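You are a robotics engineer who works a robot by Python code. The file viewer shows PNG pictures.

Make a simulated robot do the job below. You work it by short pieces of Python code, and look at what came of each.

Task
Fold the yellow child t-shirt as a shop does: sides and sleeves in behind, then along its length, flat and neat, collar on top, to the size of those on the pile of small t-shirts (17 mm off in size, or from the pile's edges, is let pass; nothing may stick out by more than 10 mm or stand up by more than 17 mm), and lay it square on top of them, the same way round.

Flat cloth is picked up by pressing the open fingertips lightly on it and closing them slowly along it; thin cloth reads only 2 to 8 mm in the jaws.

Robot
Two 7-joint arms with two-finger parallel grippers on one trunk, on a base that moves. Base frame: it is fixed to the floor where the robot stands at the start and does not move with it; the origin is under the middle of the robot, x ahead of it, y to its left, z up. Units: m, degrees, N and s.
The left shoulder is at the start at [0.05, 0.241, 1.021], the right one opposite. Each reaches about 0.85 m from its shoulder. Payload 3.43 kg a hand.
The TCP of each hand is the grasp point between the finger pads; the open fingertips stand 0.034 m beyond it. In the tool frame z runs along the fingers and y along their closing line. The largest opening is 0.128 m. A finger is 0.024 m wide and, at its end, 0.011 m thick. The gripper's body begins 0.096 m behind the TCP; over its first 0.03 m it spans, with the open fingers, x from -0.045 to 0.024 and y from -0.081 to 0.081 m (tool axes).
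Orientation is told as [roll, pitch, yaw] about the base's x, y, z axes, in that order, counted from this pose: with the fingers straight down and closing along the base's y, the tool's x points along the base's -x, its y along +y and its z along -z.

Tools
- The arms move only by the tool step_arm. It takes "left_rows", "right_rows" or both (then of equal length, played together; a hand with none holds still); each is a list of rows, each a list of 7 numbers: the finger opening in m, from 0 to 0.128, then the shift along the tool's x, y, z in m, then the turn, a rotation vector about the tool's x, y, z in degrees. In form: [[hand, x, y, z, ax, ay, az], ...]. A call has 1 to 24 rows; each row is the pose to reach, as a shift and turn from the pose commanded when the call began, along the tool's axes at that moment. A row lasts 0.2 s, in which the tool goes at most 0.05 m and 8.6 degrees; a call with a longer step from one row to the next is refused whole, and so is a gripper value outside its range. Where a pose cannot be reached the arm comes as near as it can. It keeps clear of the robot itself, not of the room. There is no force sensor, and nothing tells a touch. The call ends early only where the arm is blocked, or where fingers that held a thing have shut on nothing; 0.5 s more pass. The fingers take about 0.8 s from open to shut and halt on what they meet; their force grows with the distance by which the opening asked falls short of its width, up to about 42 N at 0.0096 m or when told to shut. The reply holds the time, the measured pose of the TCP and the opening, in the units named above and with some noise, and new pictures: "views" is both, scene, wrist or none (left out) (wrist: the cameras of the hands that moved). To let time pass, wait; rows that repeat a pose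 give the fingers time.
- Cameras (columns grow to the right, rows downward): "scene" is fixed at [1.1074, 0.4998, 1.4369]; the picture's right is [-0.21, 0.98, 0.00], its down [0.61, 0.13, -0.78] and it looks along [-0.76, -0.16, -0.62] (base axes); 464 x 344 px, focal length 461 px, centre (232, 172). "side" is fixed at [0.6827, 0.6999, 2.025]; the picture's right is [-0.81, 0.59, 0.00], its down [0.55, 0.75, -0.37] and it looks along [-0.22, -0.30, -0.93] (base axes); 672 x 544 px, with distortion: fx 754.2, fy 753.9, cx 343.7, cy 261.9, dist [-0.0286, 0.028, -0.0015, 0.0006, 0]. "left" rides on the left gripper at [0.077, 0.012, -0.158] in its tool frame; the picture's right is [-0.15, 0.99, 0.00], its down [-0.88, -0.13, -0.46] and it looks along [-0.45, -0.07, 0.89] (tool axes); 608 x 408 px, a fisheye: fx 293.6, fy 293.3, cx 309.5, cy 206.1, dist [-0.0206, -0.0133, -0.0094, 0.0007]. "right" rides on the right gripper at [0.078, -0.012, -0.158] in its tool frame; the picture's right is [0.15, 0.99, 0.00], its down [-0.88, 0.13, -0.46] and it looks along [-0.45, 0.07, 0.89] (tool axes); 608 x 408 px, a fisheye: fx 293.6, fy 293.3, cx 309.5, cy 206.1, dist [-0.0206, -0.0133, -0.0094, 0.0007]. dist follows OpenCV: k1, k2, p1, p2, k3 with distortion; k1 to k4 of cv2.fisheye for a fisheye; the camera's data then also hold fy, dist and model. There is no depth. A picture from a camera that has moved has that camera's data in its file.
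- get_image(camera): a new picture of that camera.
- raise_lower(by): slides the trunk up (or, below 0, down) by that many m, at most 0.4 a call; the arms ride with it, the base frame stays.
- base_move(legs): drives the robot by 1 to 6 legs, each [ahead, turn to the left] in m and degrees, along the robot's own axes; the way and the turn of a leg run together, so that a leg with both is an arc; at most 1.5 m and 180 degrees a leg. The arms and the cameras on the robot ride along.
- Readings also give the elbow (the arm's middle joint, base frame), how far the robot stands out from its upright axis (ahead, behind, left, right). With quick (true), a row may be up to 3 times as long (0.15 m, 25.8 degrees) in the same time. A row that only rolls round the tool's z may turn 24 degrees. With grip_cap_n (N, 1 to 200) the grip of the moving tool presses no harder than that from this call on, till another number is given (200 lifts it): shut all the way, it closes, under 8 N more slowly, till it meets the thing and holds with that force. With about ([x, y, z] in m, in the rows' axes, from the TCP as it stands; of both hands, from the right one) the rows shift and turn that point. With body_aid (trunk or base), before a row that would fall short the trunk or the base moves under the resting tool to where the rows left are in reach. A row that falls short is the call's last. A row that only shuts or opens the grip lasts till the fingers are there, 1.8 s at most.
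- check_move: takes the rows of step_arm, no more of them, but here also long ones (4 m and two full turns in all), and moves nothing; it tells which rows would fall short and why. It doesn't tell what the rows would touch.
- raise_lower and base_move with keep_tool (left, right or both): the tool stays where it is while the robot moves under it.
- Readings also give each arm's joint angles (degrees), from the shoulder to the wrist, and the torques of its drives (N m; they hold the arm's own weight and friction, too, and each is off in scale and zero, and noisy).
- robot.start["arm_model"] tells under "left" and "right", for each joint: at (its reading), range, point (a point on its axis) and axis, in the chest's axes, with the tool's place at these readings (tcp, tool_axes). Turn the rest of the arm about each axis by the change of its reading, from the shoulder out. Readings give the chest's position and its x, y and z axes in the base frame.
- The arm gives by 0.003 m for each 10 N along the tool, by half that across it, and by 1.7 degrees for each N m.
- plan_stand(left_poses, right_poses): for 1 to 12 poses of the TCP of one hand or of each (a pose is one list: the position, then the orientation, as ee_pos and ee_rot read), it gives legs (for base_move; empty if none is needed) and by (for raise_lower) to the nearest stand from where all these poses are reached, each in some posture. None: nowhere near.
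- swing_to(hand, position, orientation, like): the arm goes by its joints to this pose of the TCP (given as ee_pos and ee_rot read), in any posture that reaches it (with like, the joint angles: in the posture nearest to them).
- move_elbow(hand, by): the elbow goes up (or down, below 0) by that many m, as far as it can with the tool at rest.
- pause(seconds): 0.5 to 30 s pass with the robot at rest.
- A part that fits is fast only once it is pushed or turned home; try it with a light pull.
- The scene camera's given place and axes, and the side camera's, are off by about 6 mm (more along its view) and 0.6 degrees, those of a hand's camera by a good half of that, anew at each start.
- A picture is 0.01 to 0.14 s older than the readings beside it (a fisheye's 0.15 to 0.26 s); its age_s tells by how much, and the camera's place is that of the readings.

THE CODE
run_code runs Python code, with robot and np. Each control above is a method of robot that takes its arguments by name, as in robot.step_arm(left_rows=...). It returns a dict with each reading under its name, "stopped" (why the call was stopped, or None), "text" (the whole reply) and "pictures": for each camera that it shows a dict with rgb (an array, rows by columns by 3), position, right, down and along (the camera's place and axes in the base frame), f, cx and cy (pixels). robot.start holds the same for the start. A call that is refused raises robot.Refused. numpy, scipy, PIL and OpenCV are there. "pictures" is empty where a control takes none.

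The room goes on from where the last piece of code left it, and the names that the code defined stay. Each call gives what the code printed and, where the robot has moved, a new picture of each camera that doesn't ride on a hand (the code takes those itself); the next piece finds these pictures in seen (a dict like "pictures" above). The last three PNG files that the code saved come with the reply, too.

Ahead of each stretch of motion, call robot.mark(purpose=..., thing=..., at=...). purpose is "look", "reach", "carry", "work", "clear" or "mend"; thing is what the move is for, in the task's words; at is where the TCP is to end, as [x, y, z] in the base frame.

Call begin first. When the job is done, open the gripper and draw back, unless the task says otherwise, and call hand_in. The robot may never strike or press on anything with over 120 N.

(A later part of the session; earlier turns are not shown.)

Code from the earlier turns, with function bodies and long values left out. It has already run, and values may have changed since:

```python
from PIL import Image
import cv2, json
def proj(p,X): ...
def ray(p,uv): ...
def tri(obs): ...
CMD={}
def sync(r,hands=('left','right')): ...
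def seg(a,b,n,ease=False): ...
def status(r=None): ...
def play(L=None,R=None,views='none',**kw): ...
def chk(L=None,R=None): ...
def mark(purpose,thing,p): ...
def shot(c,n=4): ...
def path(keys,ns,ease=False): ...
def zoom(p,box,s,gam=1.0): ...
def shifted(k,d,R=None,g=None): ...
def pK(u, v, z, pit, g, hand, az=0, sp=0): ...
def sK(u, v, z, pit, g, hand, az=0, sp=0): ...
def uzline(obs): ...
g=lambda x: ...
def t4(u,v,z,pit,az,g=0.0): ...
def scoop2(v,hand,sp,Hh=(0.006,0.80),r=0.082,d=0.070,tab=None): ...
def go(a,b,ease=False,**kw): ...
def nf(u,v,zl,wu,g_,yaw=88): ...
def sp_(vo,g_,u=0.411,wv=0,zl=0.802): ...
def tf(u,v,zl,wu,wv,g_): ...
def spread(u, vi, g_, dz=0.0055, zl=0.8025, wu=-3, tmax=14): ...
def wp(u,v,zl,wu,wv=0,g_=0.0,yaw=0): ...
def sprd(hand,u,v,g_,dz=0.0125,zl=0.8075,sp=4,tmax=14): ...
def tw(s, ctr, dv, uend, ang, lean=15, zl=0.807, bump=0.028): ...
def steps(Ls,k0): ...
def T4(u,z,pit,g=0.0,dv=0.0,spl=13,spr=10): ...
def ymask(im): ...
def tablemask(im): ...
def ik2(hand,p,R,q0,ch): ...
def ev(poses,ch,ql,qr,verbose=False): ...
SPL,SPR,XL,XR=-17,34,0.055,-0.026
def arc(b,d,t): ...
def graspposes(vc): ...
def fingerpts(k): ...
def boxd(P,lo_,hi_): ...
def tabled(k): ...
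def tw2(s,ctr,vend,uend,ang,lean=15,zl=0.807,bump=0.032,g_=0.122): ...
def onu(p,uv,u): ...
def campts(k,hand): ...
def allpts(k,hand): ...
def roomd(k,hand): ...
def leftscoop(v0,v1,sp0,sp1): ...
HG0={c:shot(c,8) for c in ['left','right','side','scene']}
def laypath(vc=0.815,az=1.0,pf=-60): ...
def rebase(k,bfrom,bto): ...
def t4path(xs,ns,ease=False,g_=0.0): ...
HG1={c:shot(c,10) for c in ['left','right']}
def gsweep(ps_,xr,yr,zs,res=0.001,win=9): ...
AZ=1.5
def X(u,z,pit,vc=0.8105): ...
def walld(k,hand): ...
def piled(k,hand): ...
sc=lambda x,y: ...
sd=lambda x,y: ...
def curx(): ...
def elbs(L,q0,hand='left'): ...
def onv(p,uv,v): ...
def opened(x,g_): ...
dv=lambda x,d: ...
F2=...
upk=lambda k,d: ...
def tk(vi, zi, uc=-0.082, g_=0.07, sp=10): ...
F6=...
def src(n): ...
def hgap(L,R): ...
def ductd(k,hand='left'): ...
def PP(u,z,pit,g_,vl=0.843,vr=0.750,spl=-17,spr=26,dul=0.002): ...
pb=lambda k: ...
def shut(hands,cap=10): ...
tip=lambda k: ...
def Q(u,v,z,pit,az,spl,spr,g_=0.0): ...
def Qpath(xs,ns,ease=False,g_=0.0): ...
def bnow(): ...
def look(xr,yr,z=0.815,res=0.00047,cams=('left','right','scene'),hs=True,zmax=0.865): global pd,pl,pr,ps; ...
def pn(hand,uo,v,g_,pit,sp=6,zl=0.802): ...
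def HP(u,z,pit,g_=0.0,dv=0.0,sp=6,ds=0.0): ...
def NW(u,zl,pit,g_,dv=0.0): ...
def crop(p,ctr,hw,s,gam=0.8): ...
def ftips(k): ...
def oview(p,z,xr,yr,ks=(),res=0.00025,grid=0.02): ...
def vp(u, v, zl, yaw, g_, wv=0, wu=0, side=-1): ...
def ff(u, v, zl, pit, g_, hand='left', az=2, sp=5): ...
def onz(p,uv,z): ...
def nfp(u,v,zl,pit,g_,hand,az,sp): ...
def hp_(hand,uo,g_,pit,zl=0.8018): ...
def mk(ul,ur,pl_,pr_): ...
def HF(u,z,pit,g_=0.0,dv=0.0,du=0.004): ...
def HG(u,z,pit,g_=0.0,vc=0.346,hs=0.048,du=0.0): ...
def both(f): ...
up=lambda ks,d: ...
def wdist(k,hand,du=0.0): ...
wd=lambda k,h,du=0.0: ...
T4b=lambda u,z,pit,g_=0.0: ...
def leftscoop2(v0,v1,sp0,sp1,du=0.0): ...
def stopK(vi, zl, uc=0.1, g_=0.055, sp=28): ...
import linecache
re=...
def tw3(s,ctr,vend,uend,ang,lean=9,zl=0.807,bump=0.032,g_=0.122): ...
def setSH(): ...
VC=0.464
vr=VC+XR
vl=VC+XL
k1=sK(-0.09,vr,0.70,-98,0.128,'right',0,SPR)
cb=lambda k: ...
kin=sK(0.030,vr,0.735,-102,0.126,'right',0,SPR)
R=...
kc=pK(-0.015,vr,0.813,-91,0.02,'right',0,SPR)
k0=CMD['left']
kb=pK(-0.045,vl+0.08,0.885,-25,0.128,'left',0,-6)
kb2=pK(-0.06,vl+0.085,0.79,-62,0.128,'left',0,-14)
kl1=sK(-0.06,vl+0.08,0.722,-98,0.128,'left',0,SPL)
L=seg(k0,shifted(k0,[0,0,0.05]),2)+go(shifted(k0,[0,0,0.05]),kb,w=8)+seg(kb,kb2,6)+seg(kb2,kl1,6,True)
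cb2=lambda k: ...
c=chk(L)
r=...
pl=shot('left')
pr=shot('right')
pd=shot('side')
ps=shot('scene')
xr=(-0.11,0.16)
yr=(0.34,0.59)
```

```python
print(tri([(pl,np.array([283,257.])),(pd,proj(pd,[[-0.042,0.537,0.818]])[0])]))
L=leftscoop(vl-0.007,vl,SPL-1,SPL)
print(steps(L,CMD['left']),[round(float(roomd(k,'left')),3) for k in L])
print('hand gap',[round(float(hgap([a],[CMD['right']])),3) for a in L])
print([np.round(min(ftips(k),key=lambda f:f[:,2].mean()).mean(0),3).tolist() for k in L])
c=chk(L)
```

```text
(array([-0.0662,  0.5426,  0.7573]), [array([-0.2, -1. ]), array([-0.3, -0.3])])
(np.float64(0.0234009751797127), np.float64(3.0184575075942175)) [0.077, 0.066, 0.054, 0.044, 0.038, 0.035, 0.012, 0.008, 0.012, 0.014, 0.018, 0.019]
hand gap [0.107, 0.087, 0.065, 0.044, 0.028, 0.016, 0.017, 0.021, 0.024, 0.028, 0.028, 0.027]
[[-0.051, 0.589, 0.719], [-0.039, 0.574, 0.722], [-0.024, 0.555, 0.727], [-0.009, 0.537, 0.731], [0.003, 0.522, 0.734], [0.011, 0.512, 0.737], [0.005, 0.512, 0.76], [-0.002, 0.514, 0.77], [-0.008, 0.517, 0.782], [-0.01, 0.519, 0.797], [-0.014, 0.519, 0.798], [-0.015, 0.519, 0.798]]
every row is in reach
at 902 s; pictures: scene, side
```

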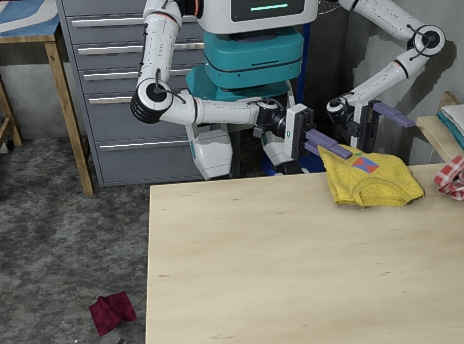

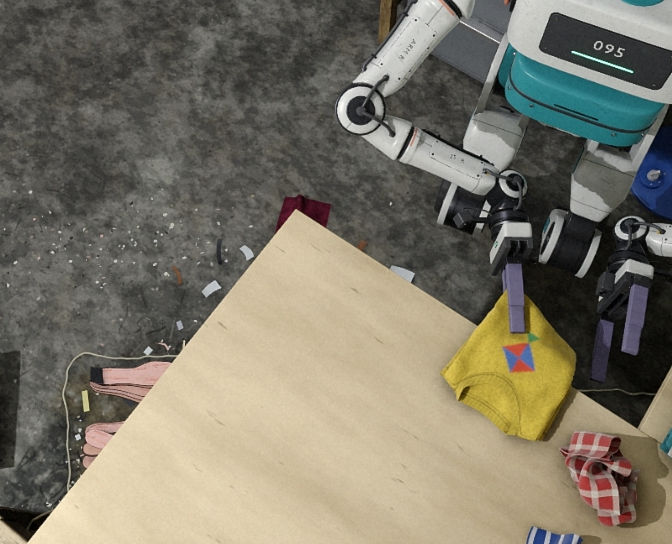

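```python
print(np.round(tip(CMD['left']),3))
if np.linalg.norm(CMD['left']['p']-kl1['p'])<0.003:
    mark('reach','yellow t-shirt: grasp the fold end',L[-1]['p'])
    r=play(L,grip_cap_n=200); print(r['left_gripper_width'],r['right_gripper_width']); status(r)
pl=shot('left'); pr=shot('right'); pd=shot('side'); ps=shot('scene')
Image.fromarray(np.hstack([g(cv2.resize(pl['rgb'],None,fx=1.5,fy=1.5,interpolation=cv2.INTER_CUBIC)),g(cv2.resize(pr['rgb'],None,fx=1.5,fy=1.5,interpolation=cv2.INTER_CUBIC))])).save('a.png')
xr=(-0.11,0.16); yr=(0.34,0.59)
Image.fromarray(np.hstack([oview(pd,0.818,xr,yr,res=0.00033),oview(ps,0.818,xr,yr,res=0.00033)])).save('b.png')
```

```text
[-0.069  0.599  0.785]
0.0116 0.0116
left T [-0.0468  0.509   0.8121] err [ 0.7 -0.1 -0.3] rpy [ 91.1  -0.2 -72.8] w 0.0116 q [62.8, 29.1, -108.2, 111.8, -34.2, -97.4, 18.0] elb [-0.3357  0.7143  0.91  ]
right T [-0.0423  0.4192  0.8123] err [ 0.8  0.2 -0.2] rpy [-90.8   0.3 124. ] w 0.0116 q [61.3, 24.0, -105.8, 108.6, -40.8, -72.1, 16.1] elb [-0.1783  0.0065  0.899 ]
t 905.1 base T [-0.5473  0.2824] 11.8 chest z 1.0438 out [0.57, 0.28, 0.44, 0.41] stopped None
at 906 s; pictures: scene, side, a.png, b.png
```

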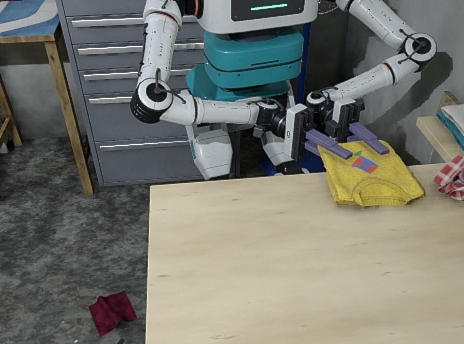

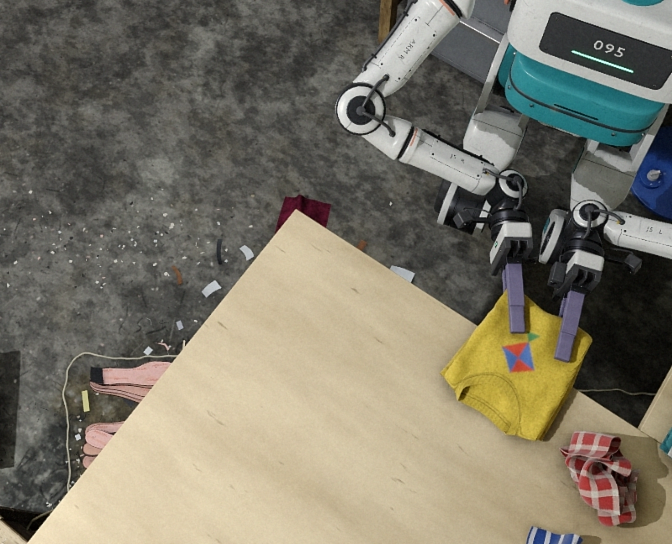

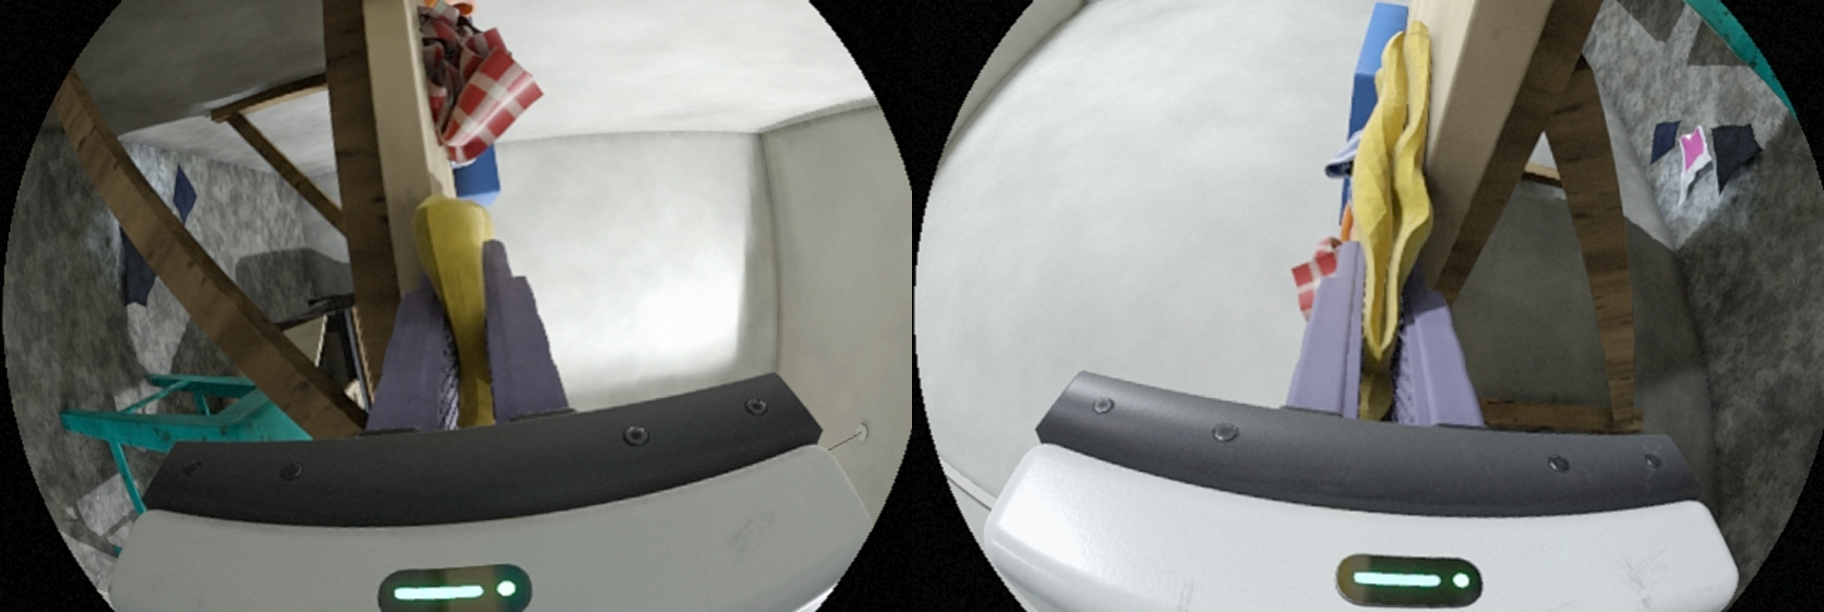

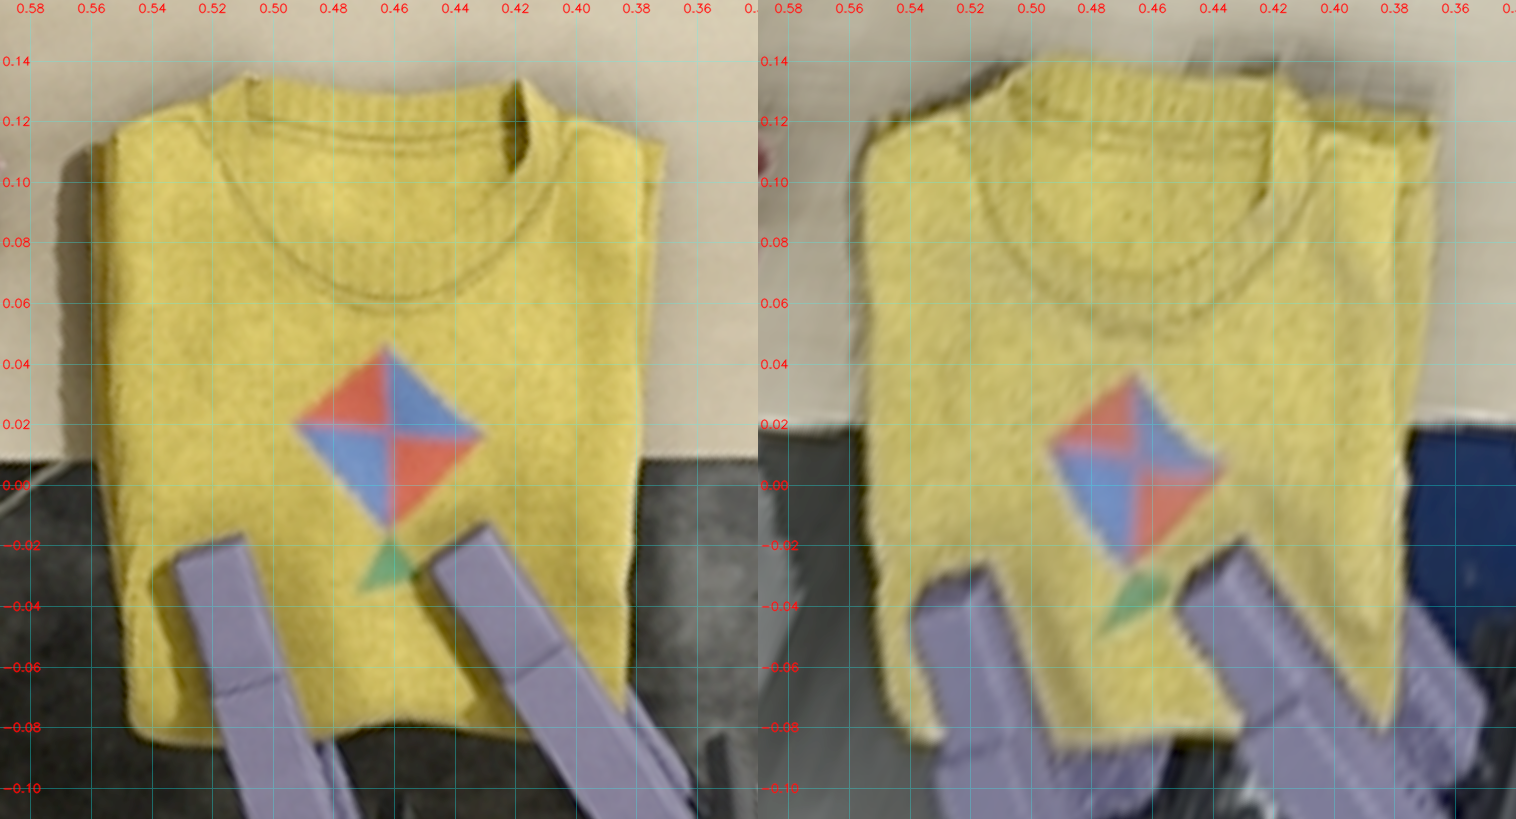

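```python
r=shut(['left'],10); print(r['left_gripper_width'],r['right_gripper_width'])
L,R=path([t4(u_,VC,z_,p_,0) for u_,z_,p_ in [(-0.016,0.84,-78),(-0.016,0.89,-52),(-0.016,0.935,-30),(-0.018,0.962,-18)]],[4,5,5,4])
print(steps(L,CMD['left']),steps(R,CMD['right']))
c=chk(L,R)
if 'every row is in reach' in c['text'] and 0.006<r['left_gripper_width']<0.016:
    mark('carry','folded yellow t-shirt: lift it for the pile',(L[-1]['p']+R[-1]['p'])/2)
    r=play(L,R,grip_cap_n=10); status(r)
    if not r['stopped']:
        r=robot.raise_lower(by=0.175); sync(r); CMD['left']['g']=0.0; CMD['right']['g']=0.0; status(r); print(r['trunk travel left (down, up)'])
pl=shot('left'); pr=shot('right'); pd=shot('side'); ps=shot('scene')
Image.fromarray(np.hstack([g(cv2.resize(pl['rgb'],None,fx=1.5,fy=1.5,interpolation=cv2.INTER_CUBIC)),g(cv2.resize(pr['rgb'],None,fx=1.5,fy=1.5,interpolation=cv2.INTER_CUBIC))])).save('a.png')
Image.fromarray(np.hstack([crop(ps,[0.0,VC,1.08],(60,60),7),crop(pd,[0.0,VC,1.08],(105,105),4)])).save('b.png')
```

```text
0.0099 0.0116
(np.float64(0.012711819650057628), np.float64(5.200000000000012)) (np.float64(0.012345292979048), np.float64(5.200000000000012))
every row is in reach
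left T [-0.0275  0.5089  0.9922] err [ 0.5 -0.2 -0.7] rpy [ 18.8  16.2 -84.5] w 0.0099 q [107.3, 17.5, -84.4, 81.2, 79.8, -105.5, -39.3] elb [-0.2828  0.6648  1.135 ]
right T [-0.0265  0.4195  0.988 ] err [ 0.2  0.6 -0.8] rpy [-21.6 -32.3 102.1] w 0.0099 q [91.6, 23.9, -68.2, 93.7, 82.3, -75.7, -13.9] elb [-0.1419  0.0143  1.059 ]
t 913.8 base T [-0.5473  0.2824] 11.8 chest z 1.0433 out [0.58, 0.28, 0.38, 0.42] stopped None
left T [-0.0268  0.5088  1.1664] err [0. 0. 0.] rpy [ 18.9  16.2 -84.4] w 0.0099 q [107.3, 17.6, -84.6, 81.3, 79.8, -105.2, -39.2] elb [-0.2829  0.6648  1.31  ]
right T [-0.0255  0.4192  1.1625] err [0. 0. 0.] rpy [-21.6 -32.2 102.1] w 0.0099 q [91.6, 24.0, -68.3, 93.7, 82.2, -75.6, -13.9] elb [-0.1419  0.0143  1.234 ]
t 916.5 base T [-0.5473  0.2824] 11.8 chest z 1.2182 out [0.59, 0.28, 0.38, 0.42] stopped None
[-0.39, 0.011]
at 917 s; pictures: scene, side, a.png, b.png
```

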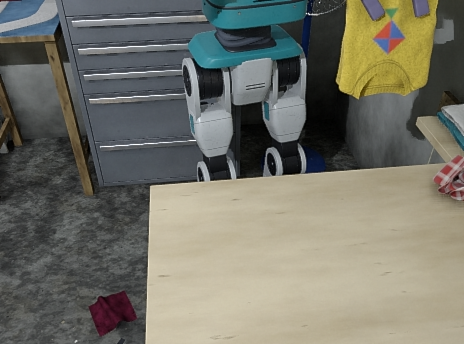

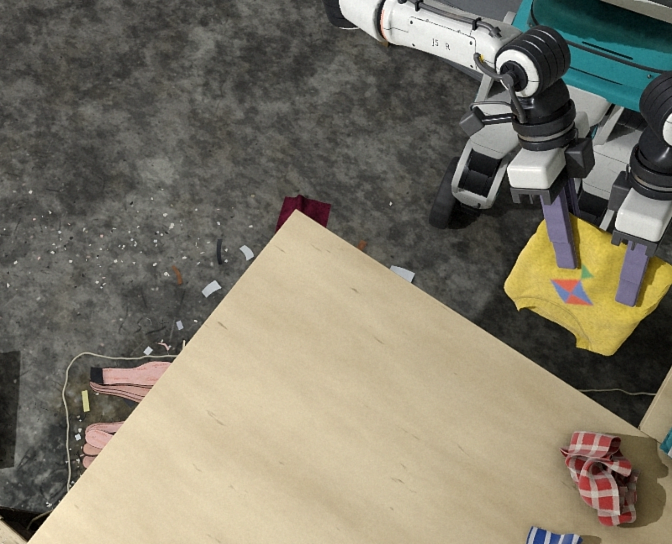

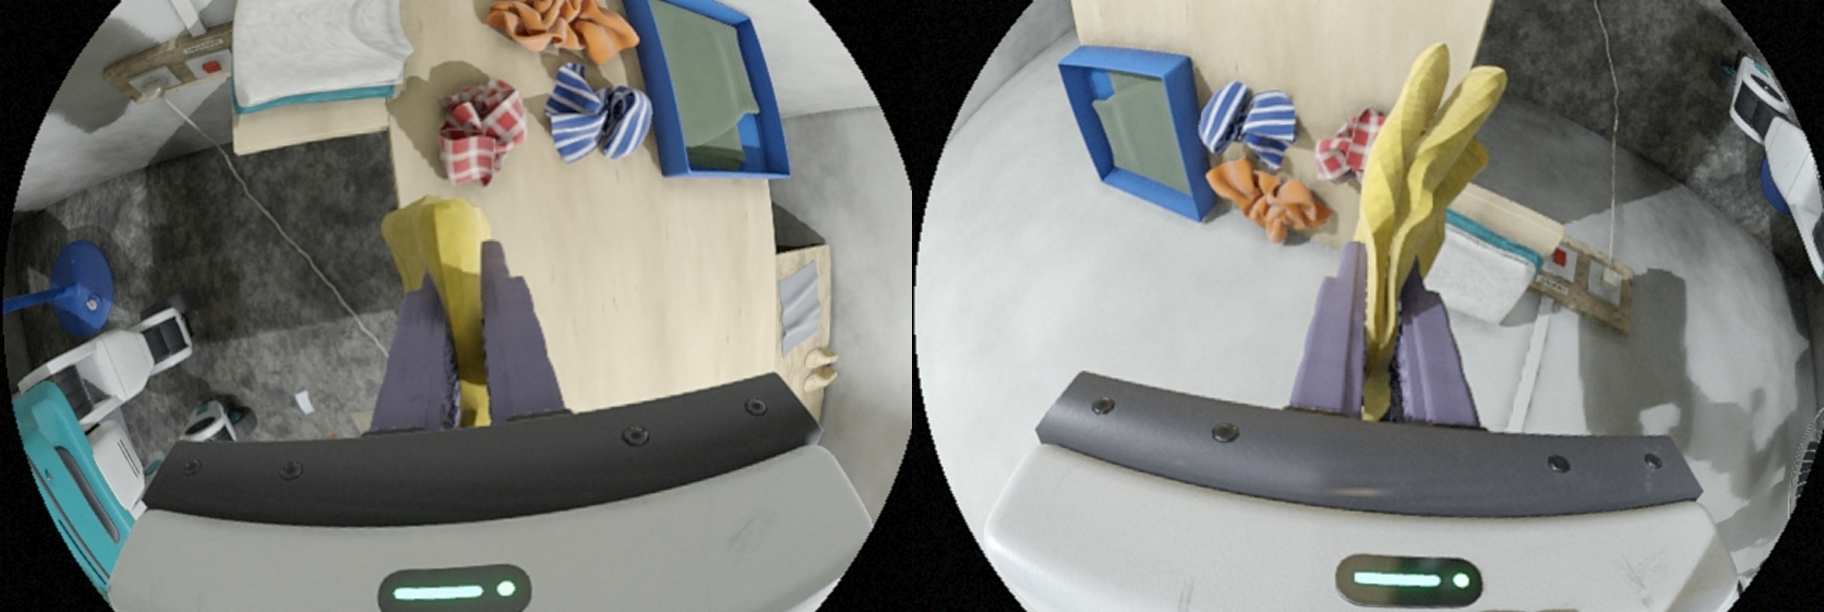

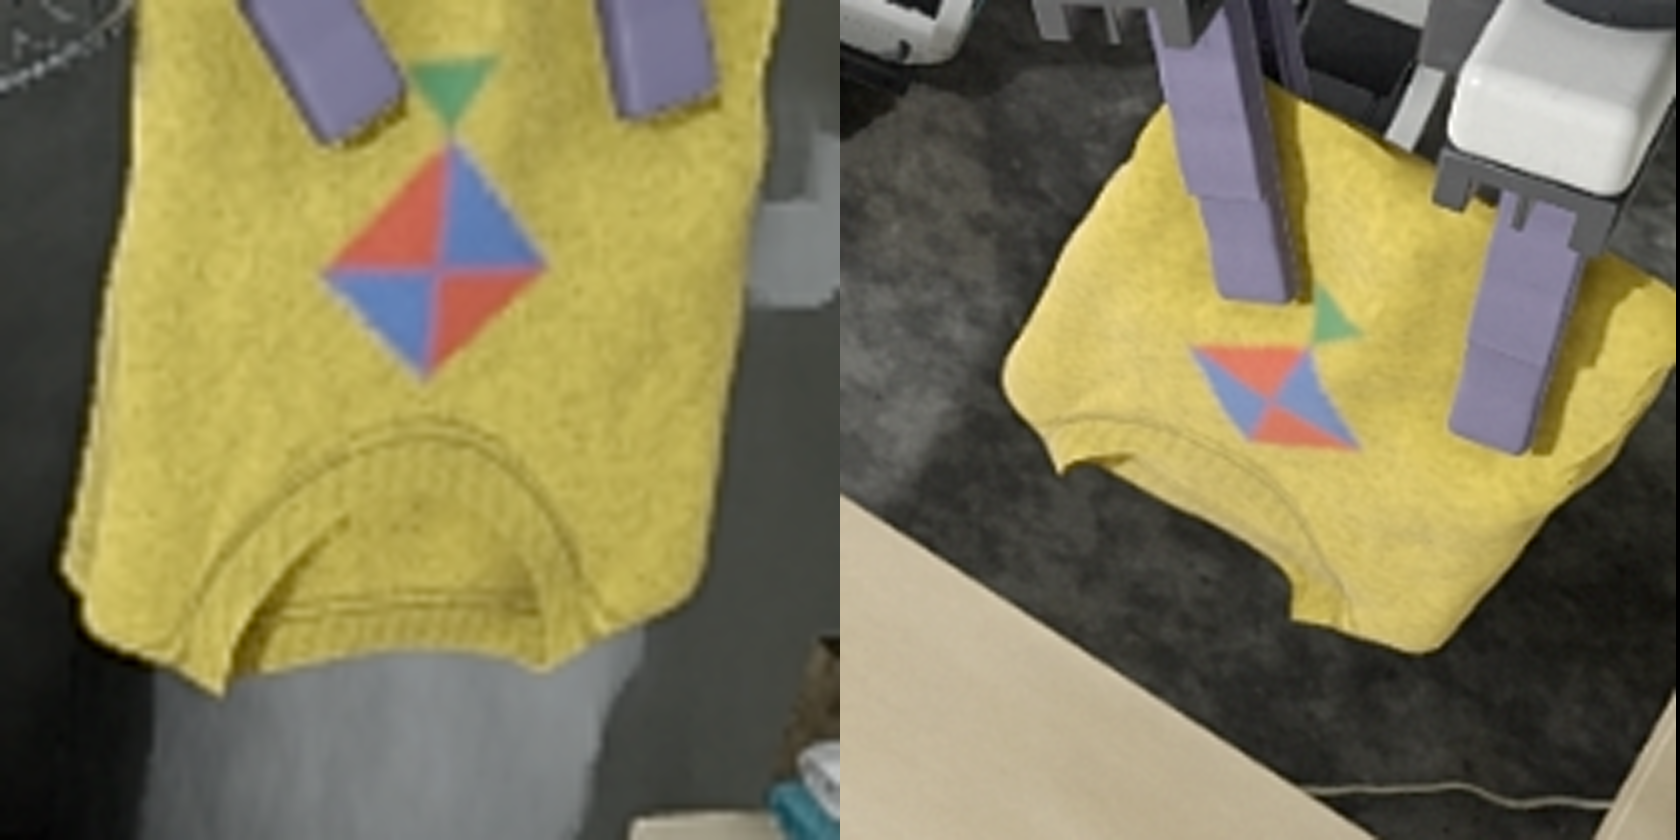

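```python
def unc(p,ctr,hw,s,xy,off=0):
    c_=proj(p,[ctr])[0]; x0=int(max(0,c_[0]-hw[0])); y0=int(max(0,c_[1]-hw[1]))
    return np.array([x0+(xy[0]-off+0.5)/s-0.5,y0+(xy[1]+0.5)/s-0.5])
sc=lambda xy:(ps,unc(ps,[0.0,VC,1.08],(60,60),7,xy)); sd=lambda xy:(pd,unc(pd,[0.0,VC,1.08],(105,105),4,xy,840))
rc=lambda xy:(pr,np.array([(xy[0]-912+0.5)/1.5-0.5,(xy[1]+0.5)/1.5-0.5])); lc=lambda xy:(pl,np.array([(xy[0]+0.5)/1.5-0.5,(xy[1]+0.5)/1.5-0.5]))
for n,obs in [('R shoulder',[sc((85,622)),sd((1005,383)),rc((1437,45))]),('R hem',[sc((63,572)),rc((1500,70))]),('L shoulder',[sc((698,590)),sd((1428,651)),lc((435,197))]),('L hem',[rc((1487,152)),lc((386,220))]),('R tip',[sc((220,693)),sd((1060,470))]),('L tip',[sc((545,670)),sd((1293,620))]),('kite top',[sc((424,382)),sd((1250,437))]),('kite bot',[sc((450,135)),sd((1311,347))]),('Rfinger',[sc((370,125)),sd((1260,300))]),('Lfinger',[sc((668,112)),sd((1490,445))])]:
    print(n,tri(obs))
print([np.round(f.mean(0),4) for f in ftips(CMD['right'])],[np.round(f.mean(0),4) for f in ftips(CMD['left'])])
Image.fromarray(np.hstack([zoom(pl,(220,100,380,260),6,0.8),zoom(pr,(270,10,430,170),6,0.8)])).save('a.png')
```

```text
R shoulder (array([0.0072, 0.3832, 1.0102]), [array([1.9, 0.2]), array([-1.4, -1.5]), array([ 0.8, -0.4])])
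R hem (array([-0.0318,  0.3863,  1.006 ]), [array([ 0.5, -0.2]), array([ 0.4, -0.9])])
L shoulder (array([0.0027, 0.5597, 1.0053]), [array([0.7, 1.1]), array([ 3.2, -0.7]), array([1.5, 3.2])])
L hem (array([-0.034 ,  0.5563,  0.8657]), [array([-6.5, -1.3]), array([-6.3,  2.1])])
R tip (array([0.0169, 0.4182, 0.9916]), [array([0.3, 0.1]), array([-0.2, -0.3])])
L tip (array([0.0171, 0.5126, 0.9924]), [array([0.9, 0.3]), array([-0.6, -1.2])])
kite top (array([0.0045, 0.4634, 1.0751]), [array([0.3, 0.1]), array([-0.2, -0.3])])
kite bot (array([-0.0045,  0.4606,  1.1378]), [array([0.5, 0.2]), array([-0.3, -0.6])])
Rfinger (array([-0.0077,  0.44  ,  1.1401]), [array([0.3, 0.1]), array([-0.2, -0.4])])
Lfinger (array([-0.0076,  0.5205,  1.1397]), [array([1.1, 0.4]), array([-0.7, -1.5])])
[array([-0.0116,  0.4383,  1.1375]), array([-0.0221,  0.4383,  1.134 ])] [array([-0.0219,  0.5188,  1.1338]), array([-0.0115,  0.5189,  1.1372])]
at 917 s; pictures: a.png
```

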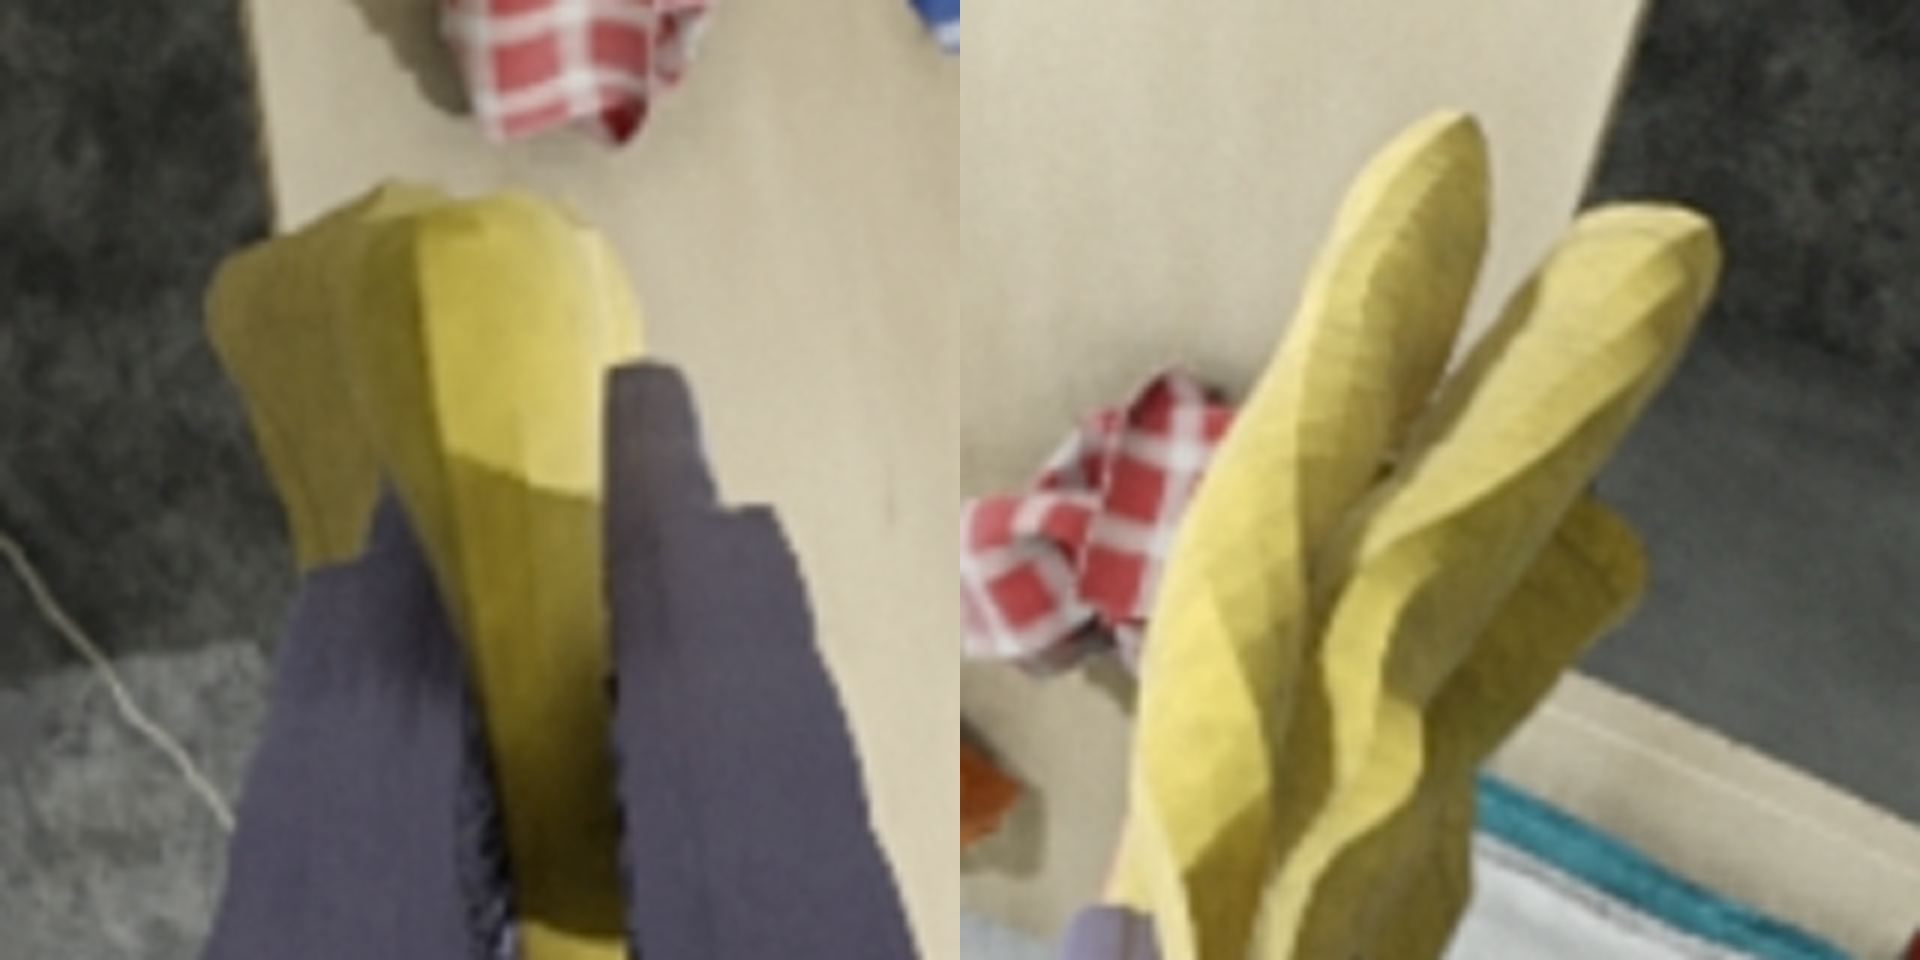

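```python
def onz(p,uv,z):
    d=ray(p,np.array(uv,float))[0]; t=(z-p['position'][2])/d[2]; return np.round(p['position']+t*d,4)
zl_=lambda xy:(220+(xy[0]+0.5)/6-0.5,100+(xy[1]+0.5)/6-0.5); zr_=lambda xy:(270+(xy[0]-960+0.5)/6-0.5,10+(xy[1]+0.5)/6-0.5)
print(pl['position'],pr['position'])
for n,xy in [('Lhem out',(207,305)),('Lhem top',(225,258)),('Lhem top2',(290,235)),('Lsh',(390,182)),('Lsh2',(500,190))]: print(n,[onz(pl,zl_(xy),z).tolist() for z in (1.006,1.03)])
for n,xy in [('Rsh',(1460,110)),('Rhem a',(1600,205)),('Rhem b',(1690,210)),('Rhem c',(1720,260)),('Lhem',(1645,570))]: print(n,[onz(pr,zr_(xy),z).tolist() for z in (1.006,1.012)])
print(tri([(pl,np.array(zl_((210,290)))),(pr,np.array(zr_((1645,565))))]))
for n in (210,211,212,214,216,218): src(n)
print(AZ)
```

```text
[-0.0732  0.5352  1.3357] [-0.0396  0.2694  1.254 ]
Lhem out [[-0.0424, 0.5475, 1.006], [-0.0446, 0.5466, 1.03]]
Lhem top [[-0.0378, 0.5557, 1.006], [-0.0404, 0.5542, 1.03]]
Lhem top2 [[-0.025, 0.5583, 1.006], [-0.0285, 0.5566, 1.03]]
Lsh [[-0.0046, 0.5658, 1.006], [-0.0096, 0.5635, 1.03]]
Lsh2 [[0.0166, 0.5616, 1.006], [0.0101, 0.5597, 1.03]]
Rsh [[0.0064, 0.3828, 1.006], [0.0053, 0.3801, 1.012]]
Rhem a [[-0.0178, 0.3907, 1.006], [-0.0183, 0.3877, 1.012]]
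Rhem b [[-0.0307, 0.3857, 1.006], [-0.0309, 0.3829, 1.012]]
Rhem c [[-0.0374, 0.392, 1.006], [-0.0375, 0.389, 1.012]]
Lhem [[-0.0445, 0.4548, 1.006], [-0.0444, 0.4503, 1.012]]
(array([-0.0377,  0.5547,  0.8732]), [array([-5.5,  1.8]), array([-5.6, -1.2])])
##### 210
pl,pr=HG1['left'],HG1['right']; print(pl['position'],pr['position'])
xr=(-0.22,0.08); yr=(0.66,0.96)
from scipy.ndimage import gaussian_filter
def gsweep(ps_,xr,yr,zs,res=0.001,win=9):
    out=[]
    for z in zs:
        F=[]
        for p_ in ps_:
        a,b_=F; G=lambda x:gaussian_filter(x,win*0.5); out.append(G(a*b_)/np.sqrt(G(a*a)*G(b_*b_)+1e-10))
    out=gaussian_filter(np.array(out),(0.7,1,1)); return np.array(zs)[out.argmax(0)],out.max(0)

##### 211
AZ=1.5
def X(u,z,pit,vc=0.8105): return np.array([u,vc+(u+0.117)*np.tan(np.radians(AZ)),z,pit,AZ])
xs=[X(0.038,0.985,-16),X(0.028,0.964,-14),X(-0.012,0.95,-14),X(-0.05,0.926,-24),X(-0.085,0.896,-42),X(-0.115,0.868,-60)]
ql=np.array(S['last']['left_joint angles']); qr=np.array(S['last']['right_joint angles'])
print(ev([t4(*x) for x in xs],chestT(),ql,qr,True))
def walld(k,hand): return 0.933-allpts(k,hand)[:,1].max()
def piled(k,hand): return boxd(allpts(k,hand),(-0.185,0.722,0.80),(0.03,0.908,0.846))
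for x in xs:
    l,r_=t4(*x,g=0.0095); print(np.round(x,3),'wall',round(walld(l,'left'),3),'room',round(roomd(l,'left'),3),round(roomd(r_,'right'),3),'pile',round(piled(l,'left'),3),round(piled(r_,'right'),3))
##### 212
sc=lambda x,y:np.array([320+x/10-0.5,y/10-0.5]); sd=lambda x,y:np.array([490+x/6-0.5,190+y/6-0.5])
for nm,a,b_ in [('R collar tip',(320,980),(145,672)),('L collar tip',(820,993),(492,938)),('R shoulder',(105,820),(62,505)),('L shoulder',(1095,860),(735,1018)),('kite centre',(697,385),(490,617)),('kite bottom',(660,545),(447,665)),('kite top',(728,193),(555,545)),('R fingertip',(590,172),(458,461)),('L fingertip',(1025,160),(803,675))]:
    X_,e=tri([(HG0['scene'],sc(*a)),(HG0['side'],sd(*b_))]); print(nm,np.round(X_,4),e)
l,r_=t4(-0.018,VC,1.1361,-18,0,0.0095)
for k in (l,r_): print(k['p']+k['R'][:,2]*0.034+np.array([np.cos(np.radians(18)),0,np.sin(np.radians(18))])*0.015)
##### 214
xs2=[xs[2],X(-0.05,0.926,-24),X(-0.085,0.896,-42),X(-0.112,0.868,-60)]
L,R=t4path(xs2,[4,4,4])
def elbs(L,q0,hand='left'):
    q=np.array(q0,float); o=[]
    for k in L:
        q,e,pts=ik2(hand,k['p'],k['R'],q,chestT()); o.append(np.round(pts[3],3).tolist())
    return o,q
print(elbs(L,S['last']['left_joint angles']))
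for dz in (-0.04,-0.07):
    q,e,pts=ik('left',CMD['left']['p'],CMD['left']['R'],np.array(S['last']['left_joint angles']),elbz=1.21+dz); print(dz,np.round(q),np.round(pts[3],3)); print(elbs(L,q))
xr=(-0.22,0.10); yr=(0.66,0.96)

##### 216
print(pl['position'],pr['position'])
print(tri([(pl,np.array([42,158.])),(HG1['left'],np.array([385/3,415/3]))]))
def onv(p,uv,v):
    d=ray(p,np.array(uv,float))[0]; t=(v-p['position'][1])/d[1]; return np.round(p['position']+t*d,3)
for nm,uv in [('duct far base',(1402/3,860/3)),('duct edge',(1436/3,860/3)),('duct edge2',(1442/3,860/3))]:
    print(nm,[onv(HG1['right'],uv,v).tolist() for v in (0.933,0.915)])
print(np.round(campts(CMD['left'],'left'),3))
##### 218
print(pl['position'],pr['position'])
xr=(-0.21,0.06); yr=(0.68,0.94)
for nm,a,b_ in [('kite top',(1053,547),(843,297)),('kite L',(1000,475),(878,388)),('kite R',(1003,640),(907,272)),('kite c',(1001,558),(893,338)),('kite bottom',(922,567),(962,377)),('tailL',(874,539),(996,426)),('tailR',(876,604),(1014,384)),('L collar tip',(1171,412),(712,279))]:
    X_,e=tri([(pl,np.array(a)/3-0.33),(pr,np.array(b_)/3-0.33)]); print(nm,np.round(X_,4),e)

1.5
at 917 s; pictures: none, as the robot has not moved
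```

```python
HG2=dict(left=pl,right=pr,scene=ps,side=pd)
sc_=lambda x,y:np.array([320+x/10-0.5,y/10-0.5]); sd_=lambda x,y:np.array([490+x/6-0.5,190+y/6-0.5])
for nm,a,b_ in [('R collar tip',(320,980),(145,672)),('L collar tip',(820,993),(492,938)),('R shoulder',(105,820),(62,505)),('L shoulder',(1095,860),(735,1018)),('kite centre',(697,385),(490,617)),('kite bottom',(660,545),(447,665)),('kite top',(728,193),(555,545)),('R fingertip',(590,172),(458,461)),('L fingertip',(1025,160),(803,675))]:
    X_,e=tri([(HG0['scene'],sc_(*a)),(HG0['side'],sd_(*b_))]); print(nm,np.round(X_,4))
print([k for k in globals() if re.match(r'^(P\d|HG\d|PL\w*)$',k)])
xr=(-0.22,0.08); yr=(0.68,0.95)
ims=[]
for nm in ('P2','P3'):
    D=globals()[nm]
    for c_ in ('left','right'): ims.append(oview(D[c_],0.862,xr,yr,res=0.00056,grid=0.02))
Image.fromarray(np.hstack(ims)).save('a.png')
Image.fromarray(np.hstack([oview(HG1['left'],0.843,xr,yr,res=0.0004),oview(HG1['right'],0.843,xr,yr,res=0.0004)])).save('b.png')
```

```text
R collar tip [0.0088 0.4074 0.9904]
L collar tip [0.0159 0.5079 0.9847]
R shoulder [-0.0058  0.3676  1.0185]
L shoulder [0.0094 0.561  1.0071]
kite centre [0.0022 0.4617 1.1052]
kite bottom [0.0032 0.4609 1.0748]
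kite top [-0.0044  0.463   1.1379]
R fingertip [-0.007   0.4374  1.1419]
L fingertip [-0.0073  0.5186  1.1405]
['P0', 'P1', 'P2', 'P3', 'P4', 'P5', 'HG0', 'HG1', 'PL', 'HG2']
at 917 s; pictures: a.png, b.png
```

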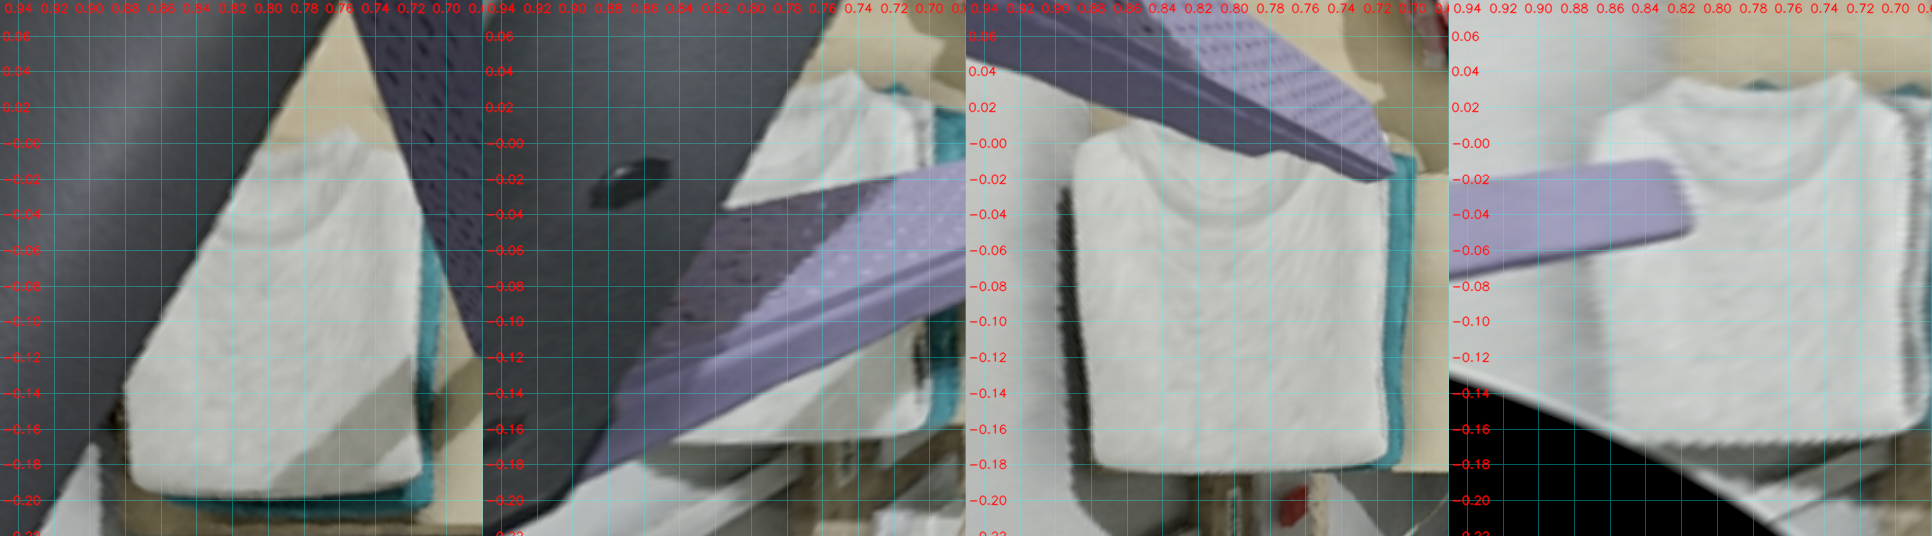

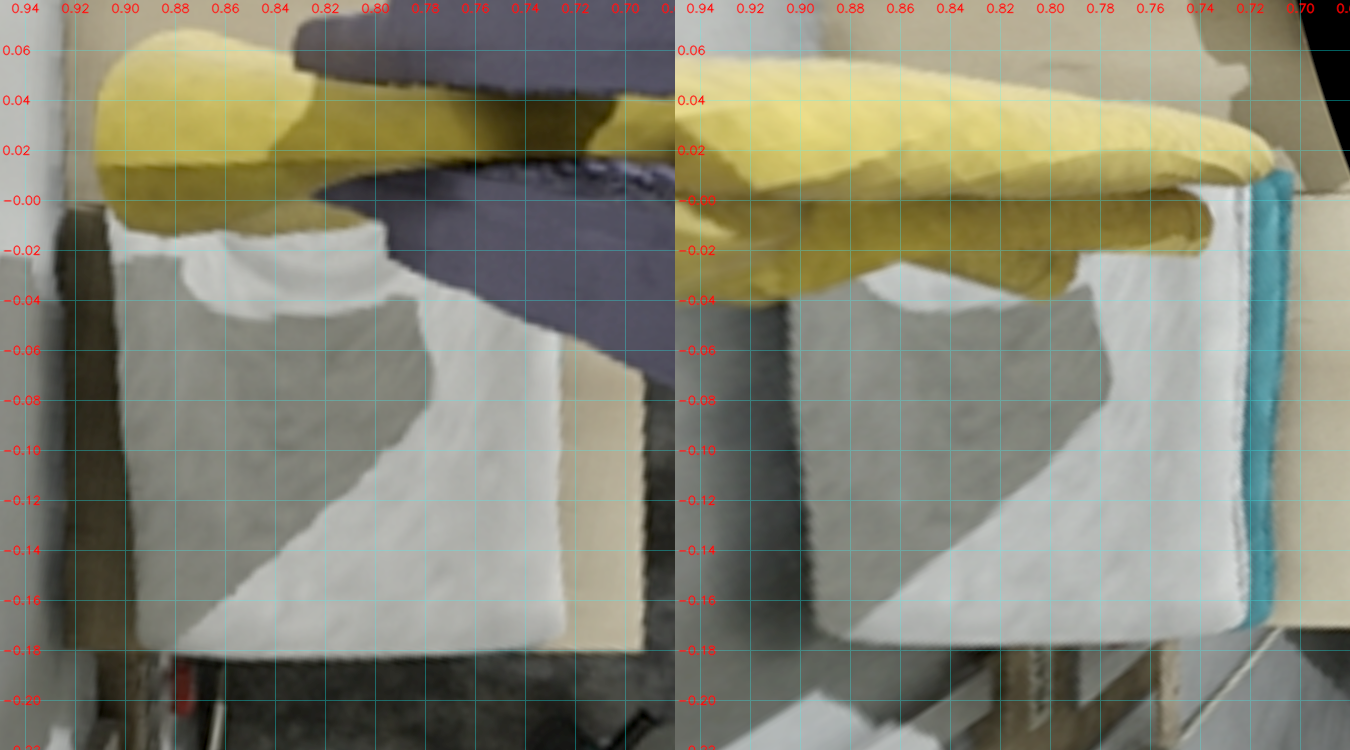

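```python
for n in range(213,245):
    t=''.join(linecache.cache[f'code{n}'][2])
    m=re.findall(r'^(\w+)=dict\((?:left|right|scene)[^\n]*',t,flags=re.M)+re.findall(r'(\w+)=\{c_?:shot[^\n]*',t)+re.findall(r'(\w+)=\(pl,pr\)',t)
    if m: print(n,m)
for nm in ('P4','P5','PL','P0','P1'):
    D=globals()[nm]; print(nm,type(D),list(D.keys()) if isinstance(D,dict) else len(D))
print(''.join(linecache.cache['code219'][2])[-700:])
```

```text
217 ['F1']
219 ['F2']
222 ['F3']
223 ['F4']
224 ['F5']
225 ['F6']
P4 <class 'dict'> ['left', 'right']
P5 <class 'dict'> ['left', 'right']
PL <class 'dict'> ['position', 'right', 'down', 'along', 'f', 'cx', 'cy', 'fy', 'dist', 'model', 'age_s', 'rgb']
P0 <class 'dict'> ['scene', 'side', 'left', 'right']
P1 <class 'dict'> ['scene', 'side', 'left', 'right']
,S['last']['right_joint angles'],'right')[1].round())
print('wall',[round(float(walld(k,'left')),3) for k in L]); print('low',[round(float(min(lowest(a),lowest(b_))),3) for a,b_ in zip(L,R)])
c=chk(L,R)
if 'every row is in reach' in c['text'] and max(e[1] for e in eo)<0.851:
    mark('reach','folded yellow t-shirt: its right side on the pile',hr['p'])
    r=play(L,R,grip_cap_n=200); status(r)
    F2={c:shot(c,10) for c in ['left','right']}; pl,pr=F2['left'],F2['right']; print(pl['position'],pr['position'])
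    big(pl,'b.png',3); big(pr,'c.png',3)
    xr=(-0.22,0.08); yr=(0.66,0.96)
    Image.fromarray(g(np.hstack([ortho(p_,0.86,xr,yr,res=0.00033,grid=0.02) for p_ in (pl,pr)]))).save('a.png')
at 917 s; pictures: none, as the robot has not moved
```

```python
xr=(-0.22,0.08); yr=(0.68,0.95)
PO=np.array([[-0.182,0.724],[0.018,0.724],[0.02,0.755],[0.036,0.772],[0.036,0.865],[0.02,0.88],[0.012,0.909],[-0.182,0.896]])
def pview(p,z,res=0.00042,xr=xr,yr=yr):
    im=oview(p,z,xr,yr,res=res,grid=0.02)
    cv2.polylines(im,[np.c_[(yr[1]-PO[:,1])/res,(xr[1]-PO[:,0])/res].round().astype(np.int32)],True,(255,0,0),1); return im
Image.fromarray(np.hstack([pview(F2['left'],0.862),pview(F2['right'],0.855),pview(F6['left'],0.862)])).save('a.png')
print(F2['left']['position'],F2['right']['position'],F6['left']['position'])
```

```text
[-0.0693  0.864   1.1624] [-0.0745  0.5641  1.0996] [-0.0639  0.872   1.1912]
at 917 s; pictures: a.png
```

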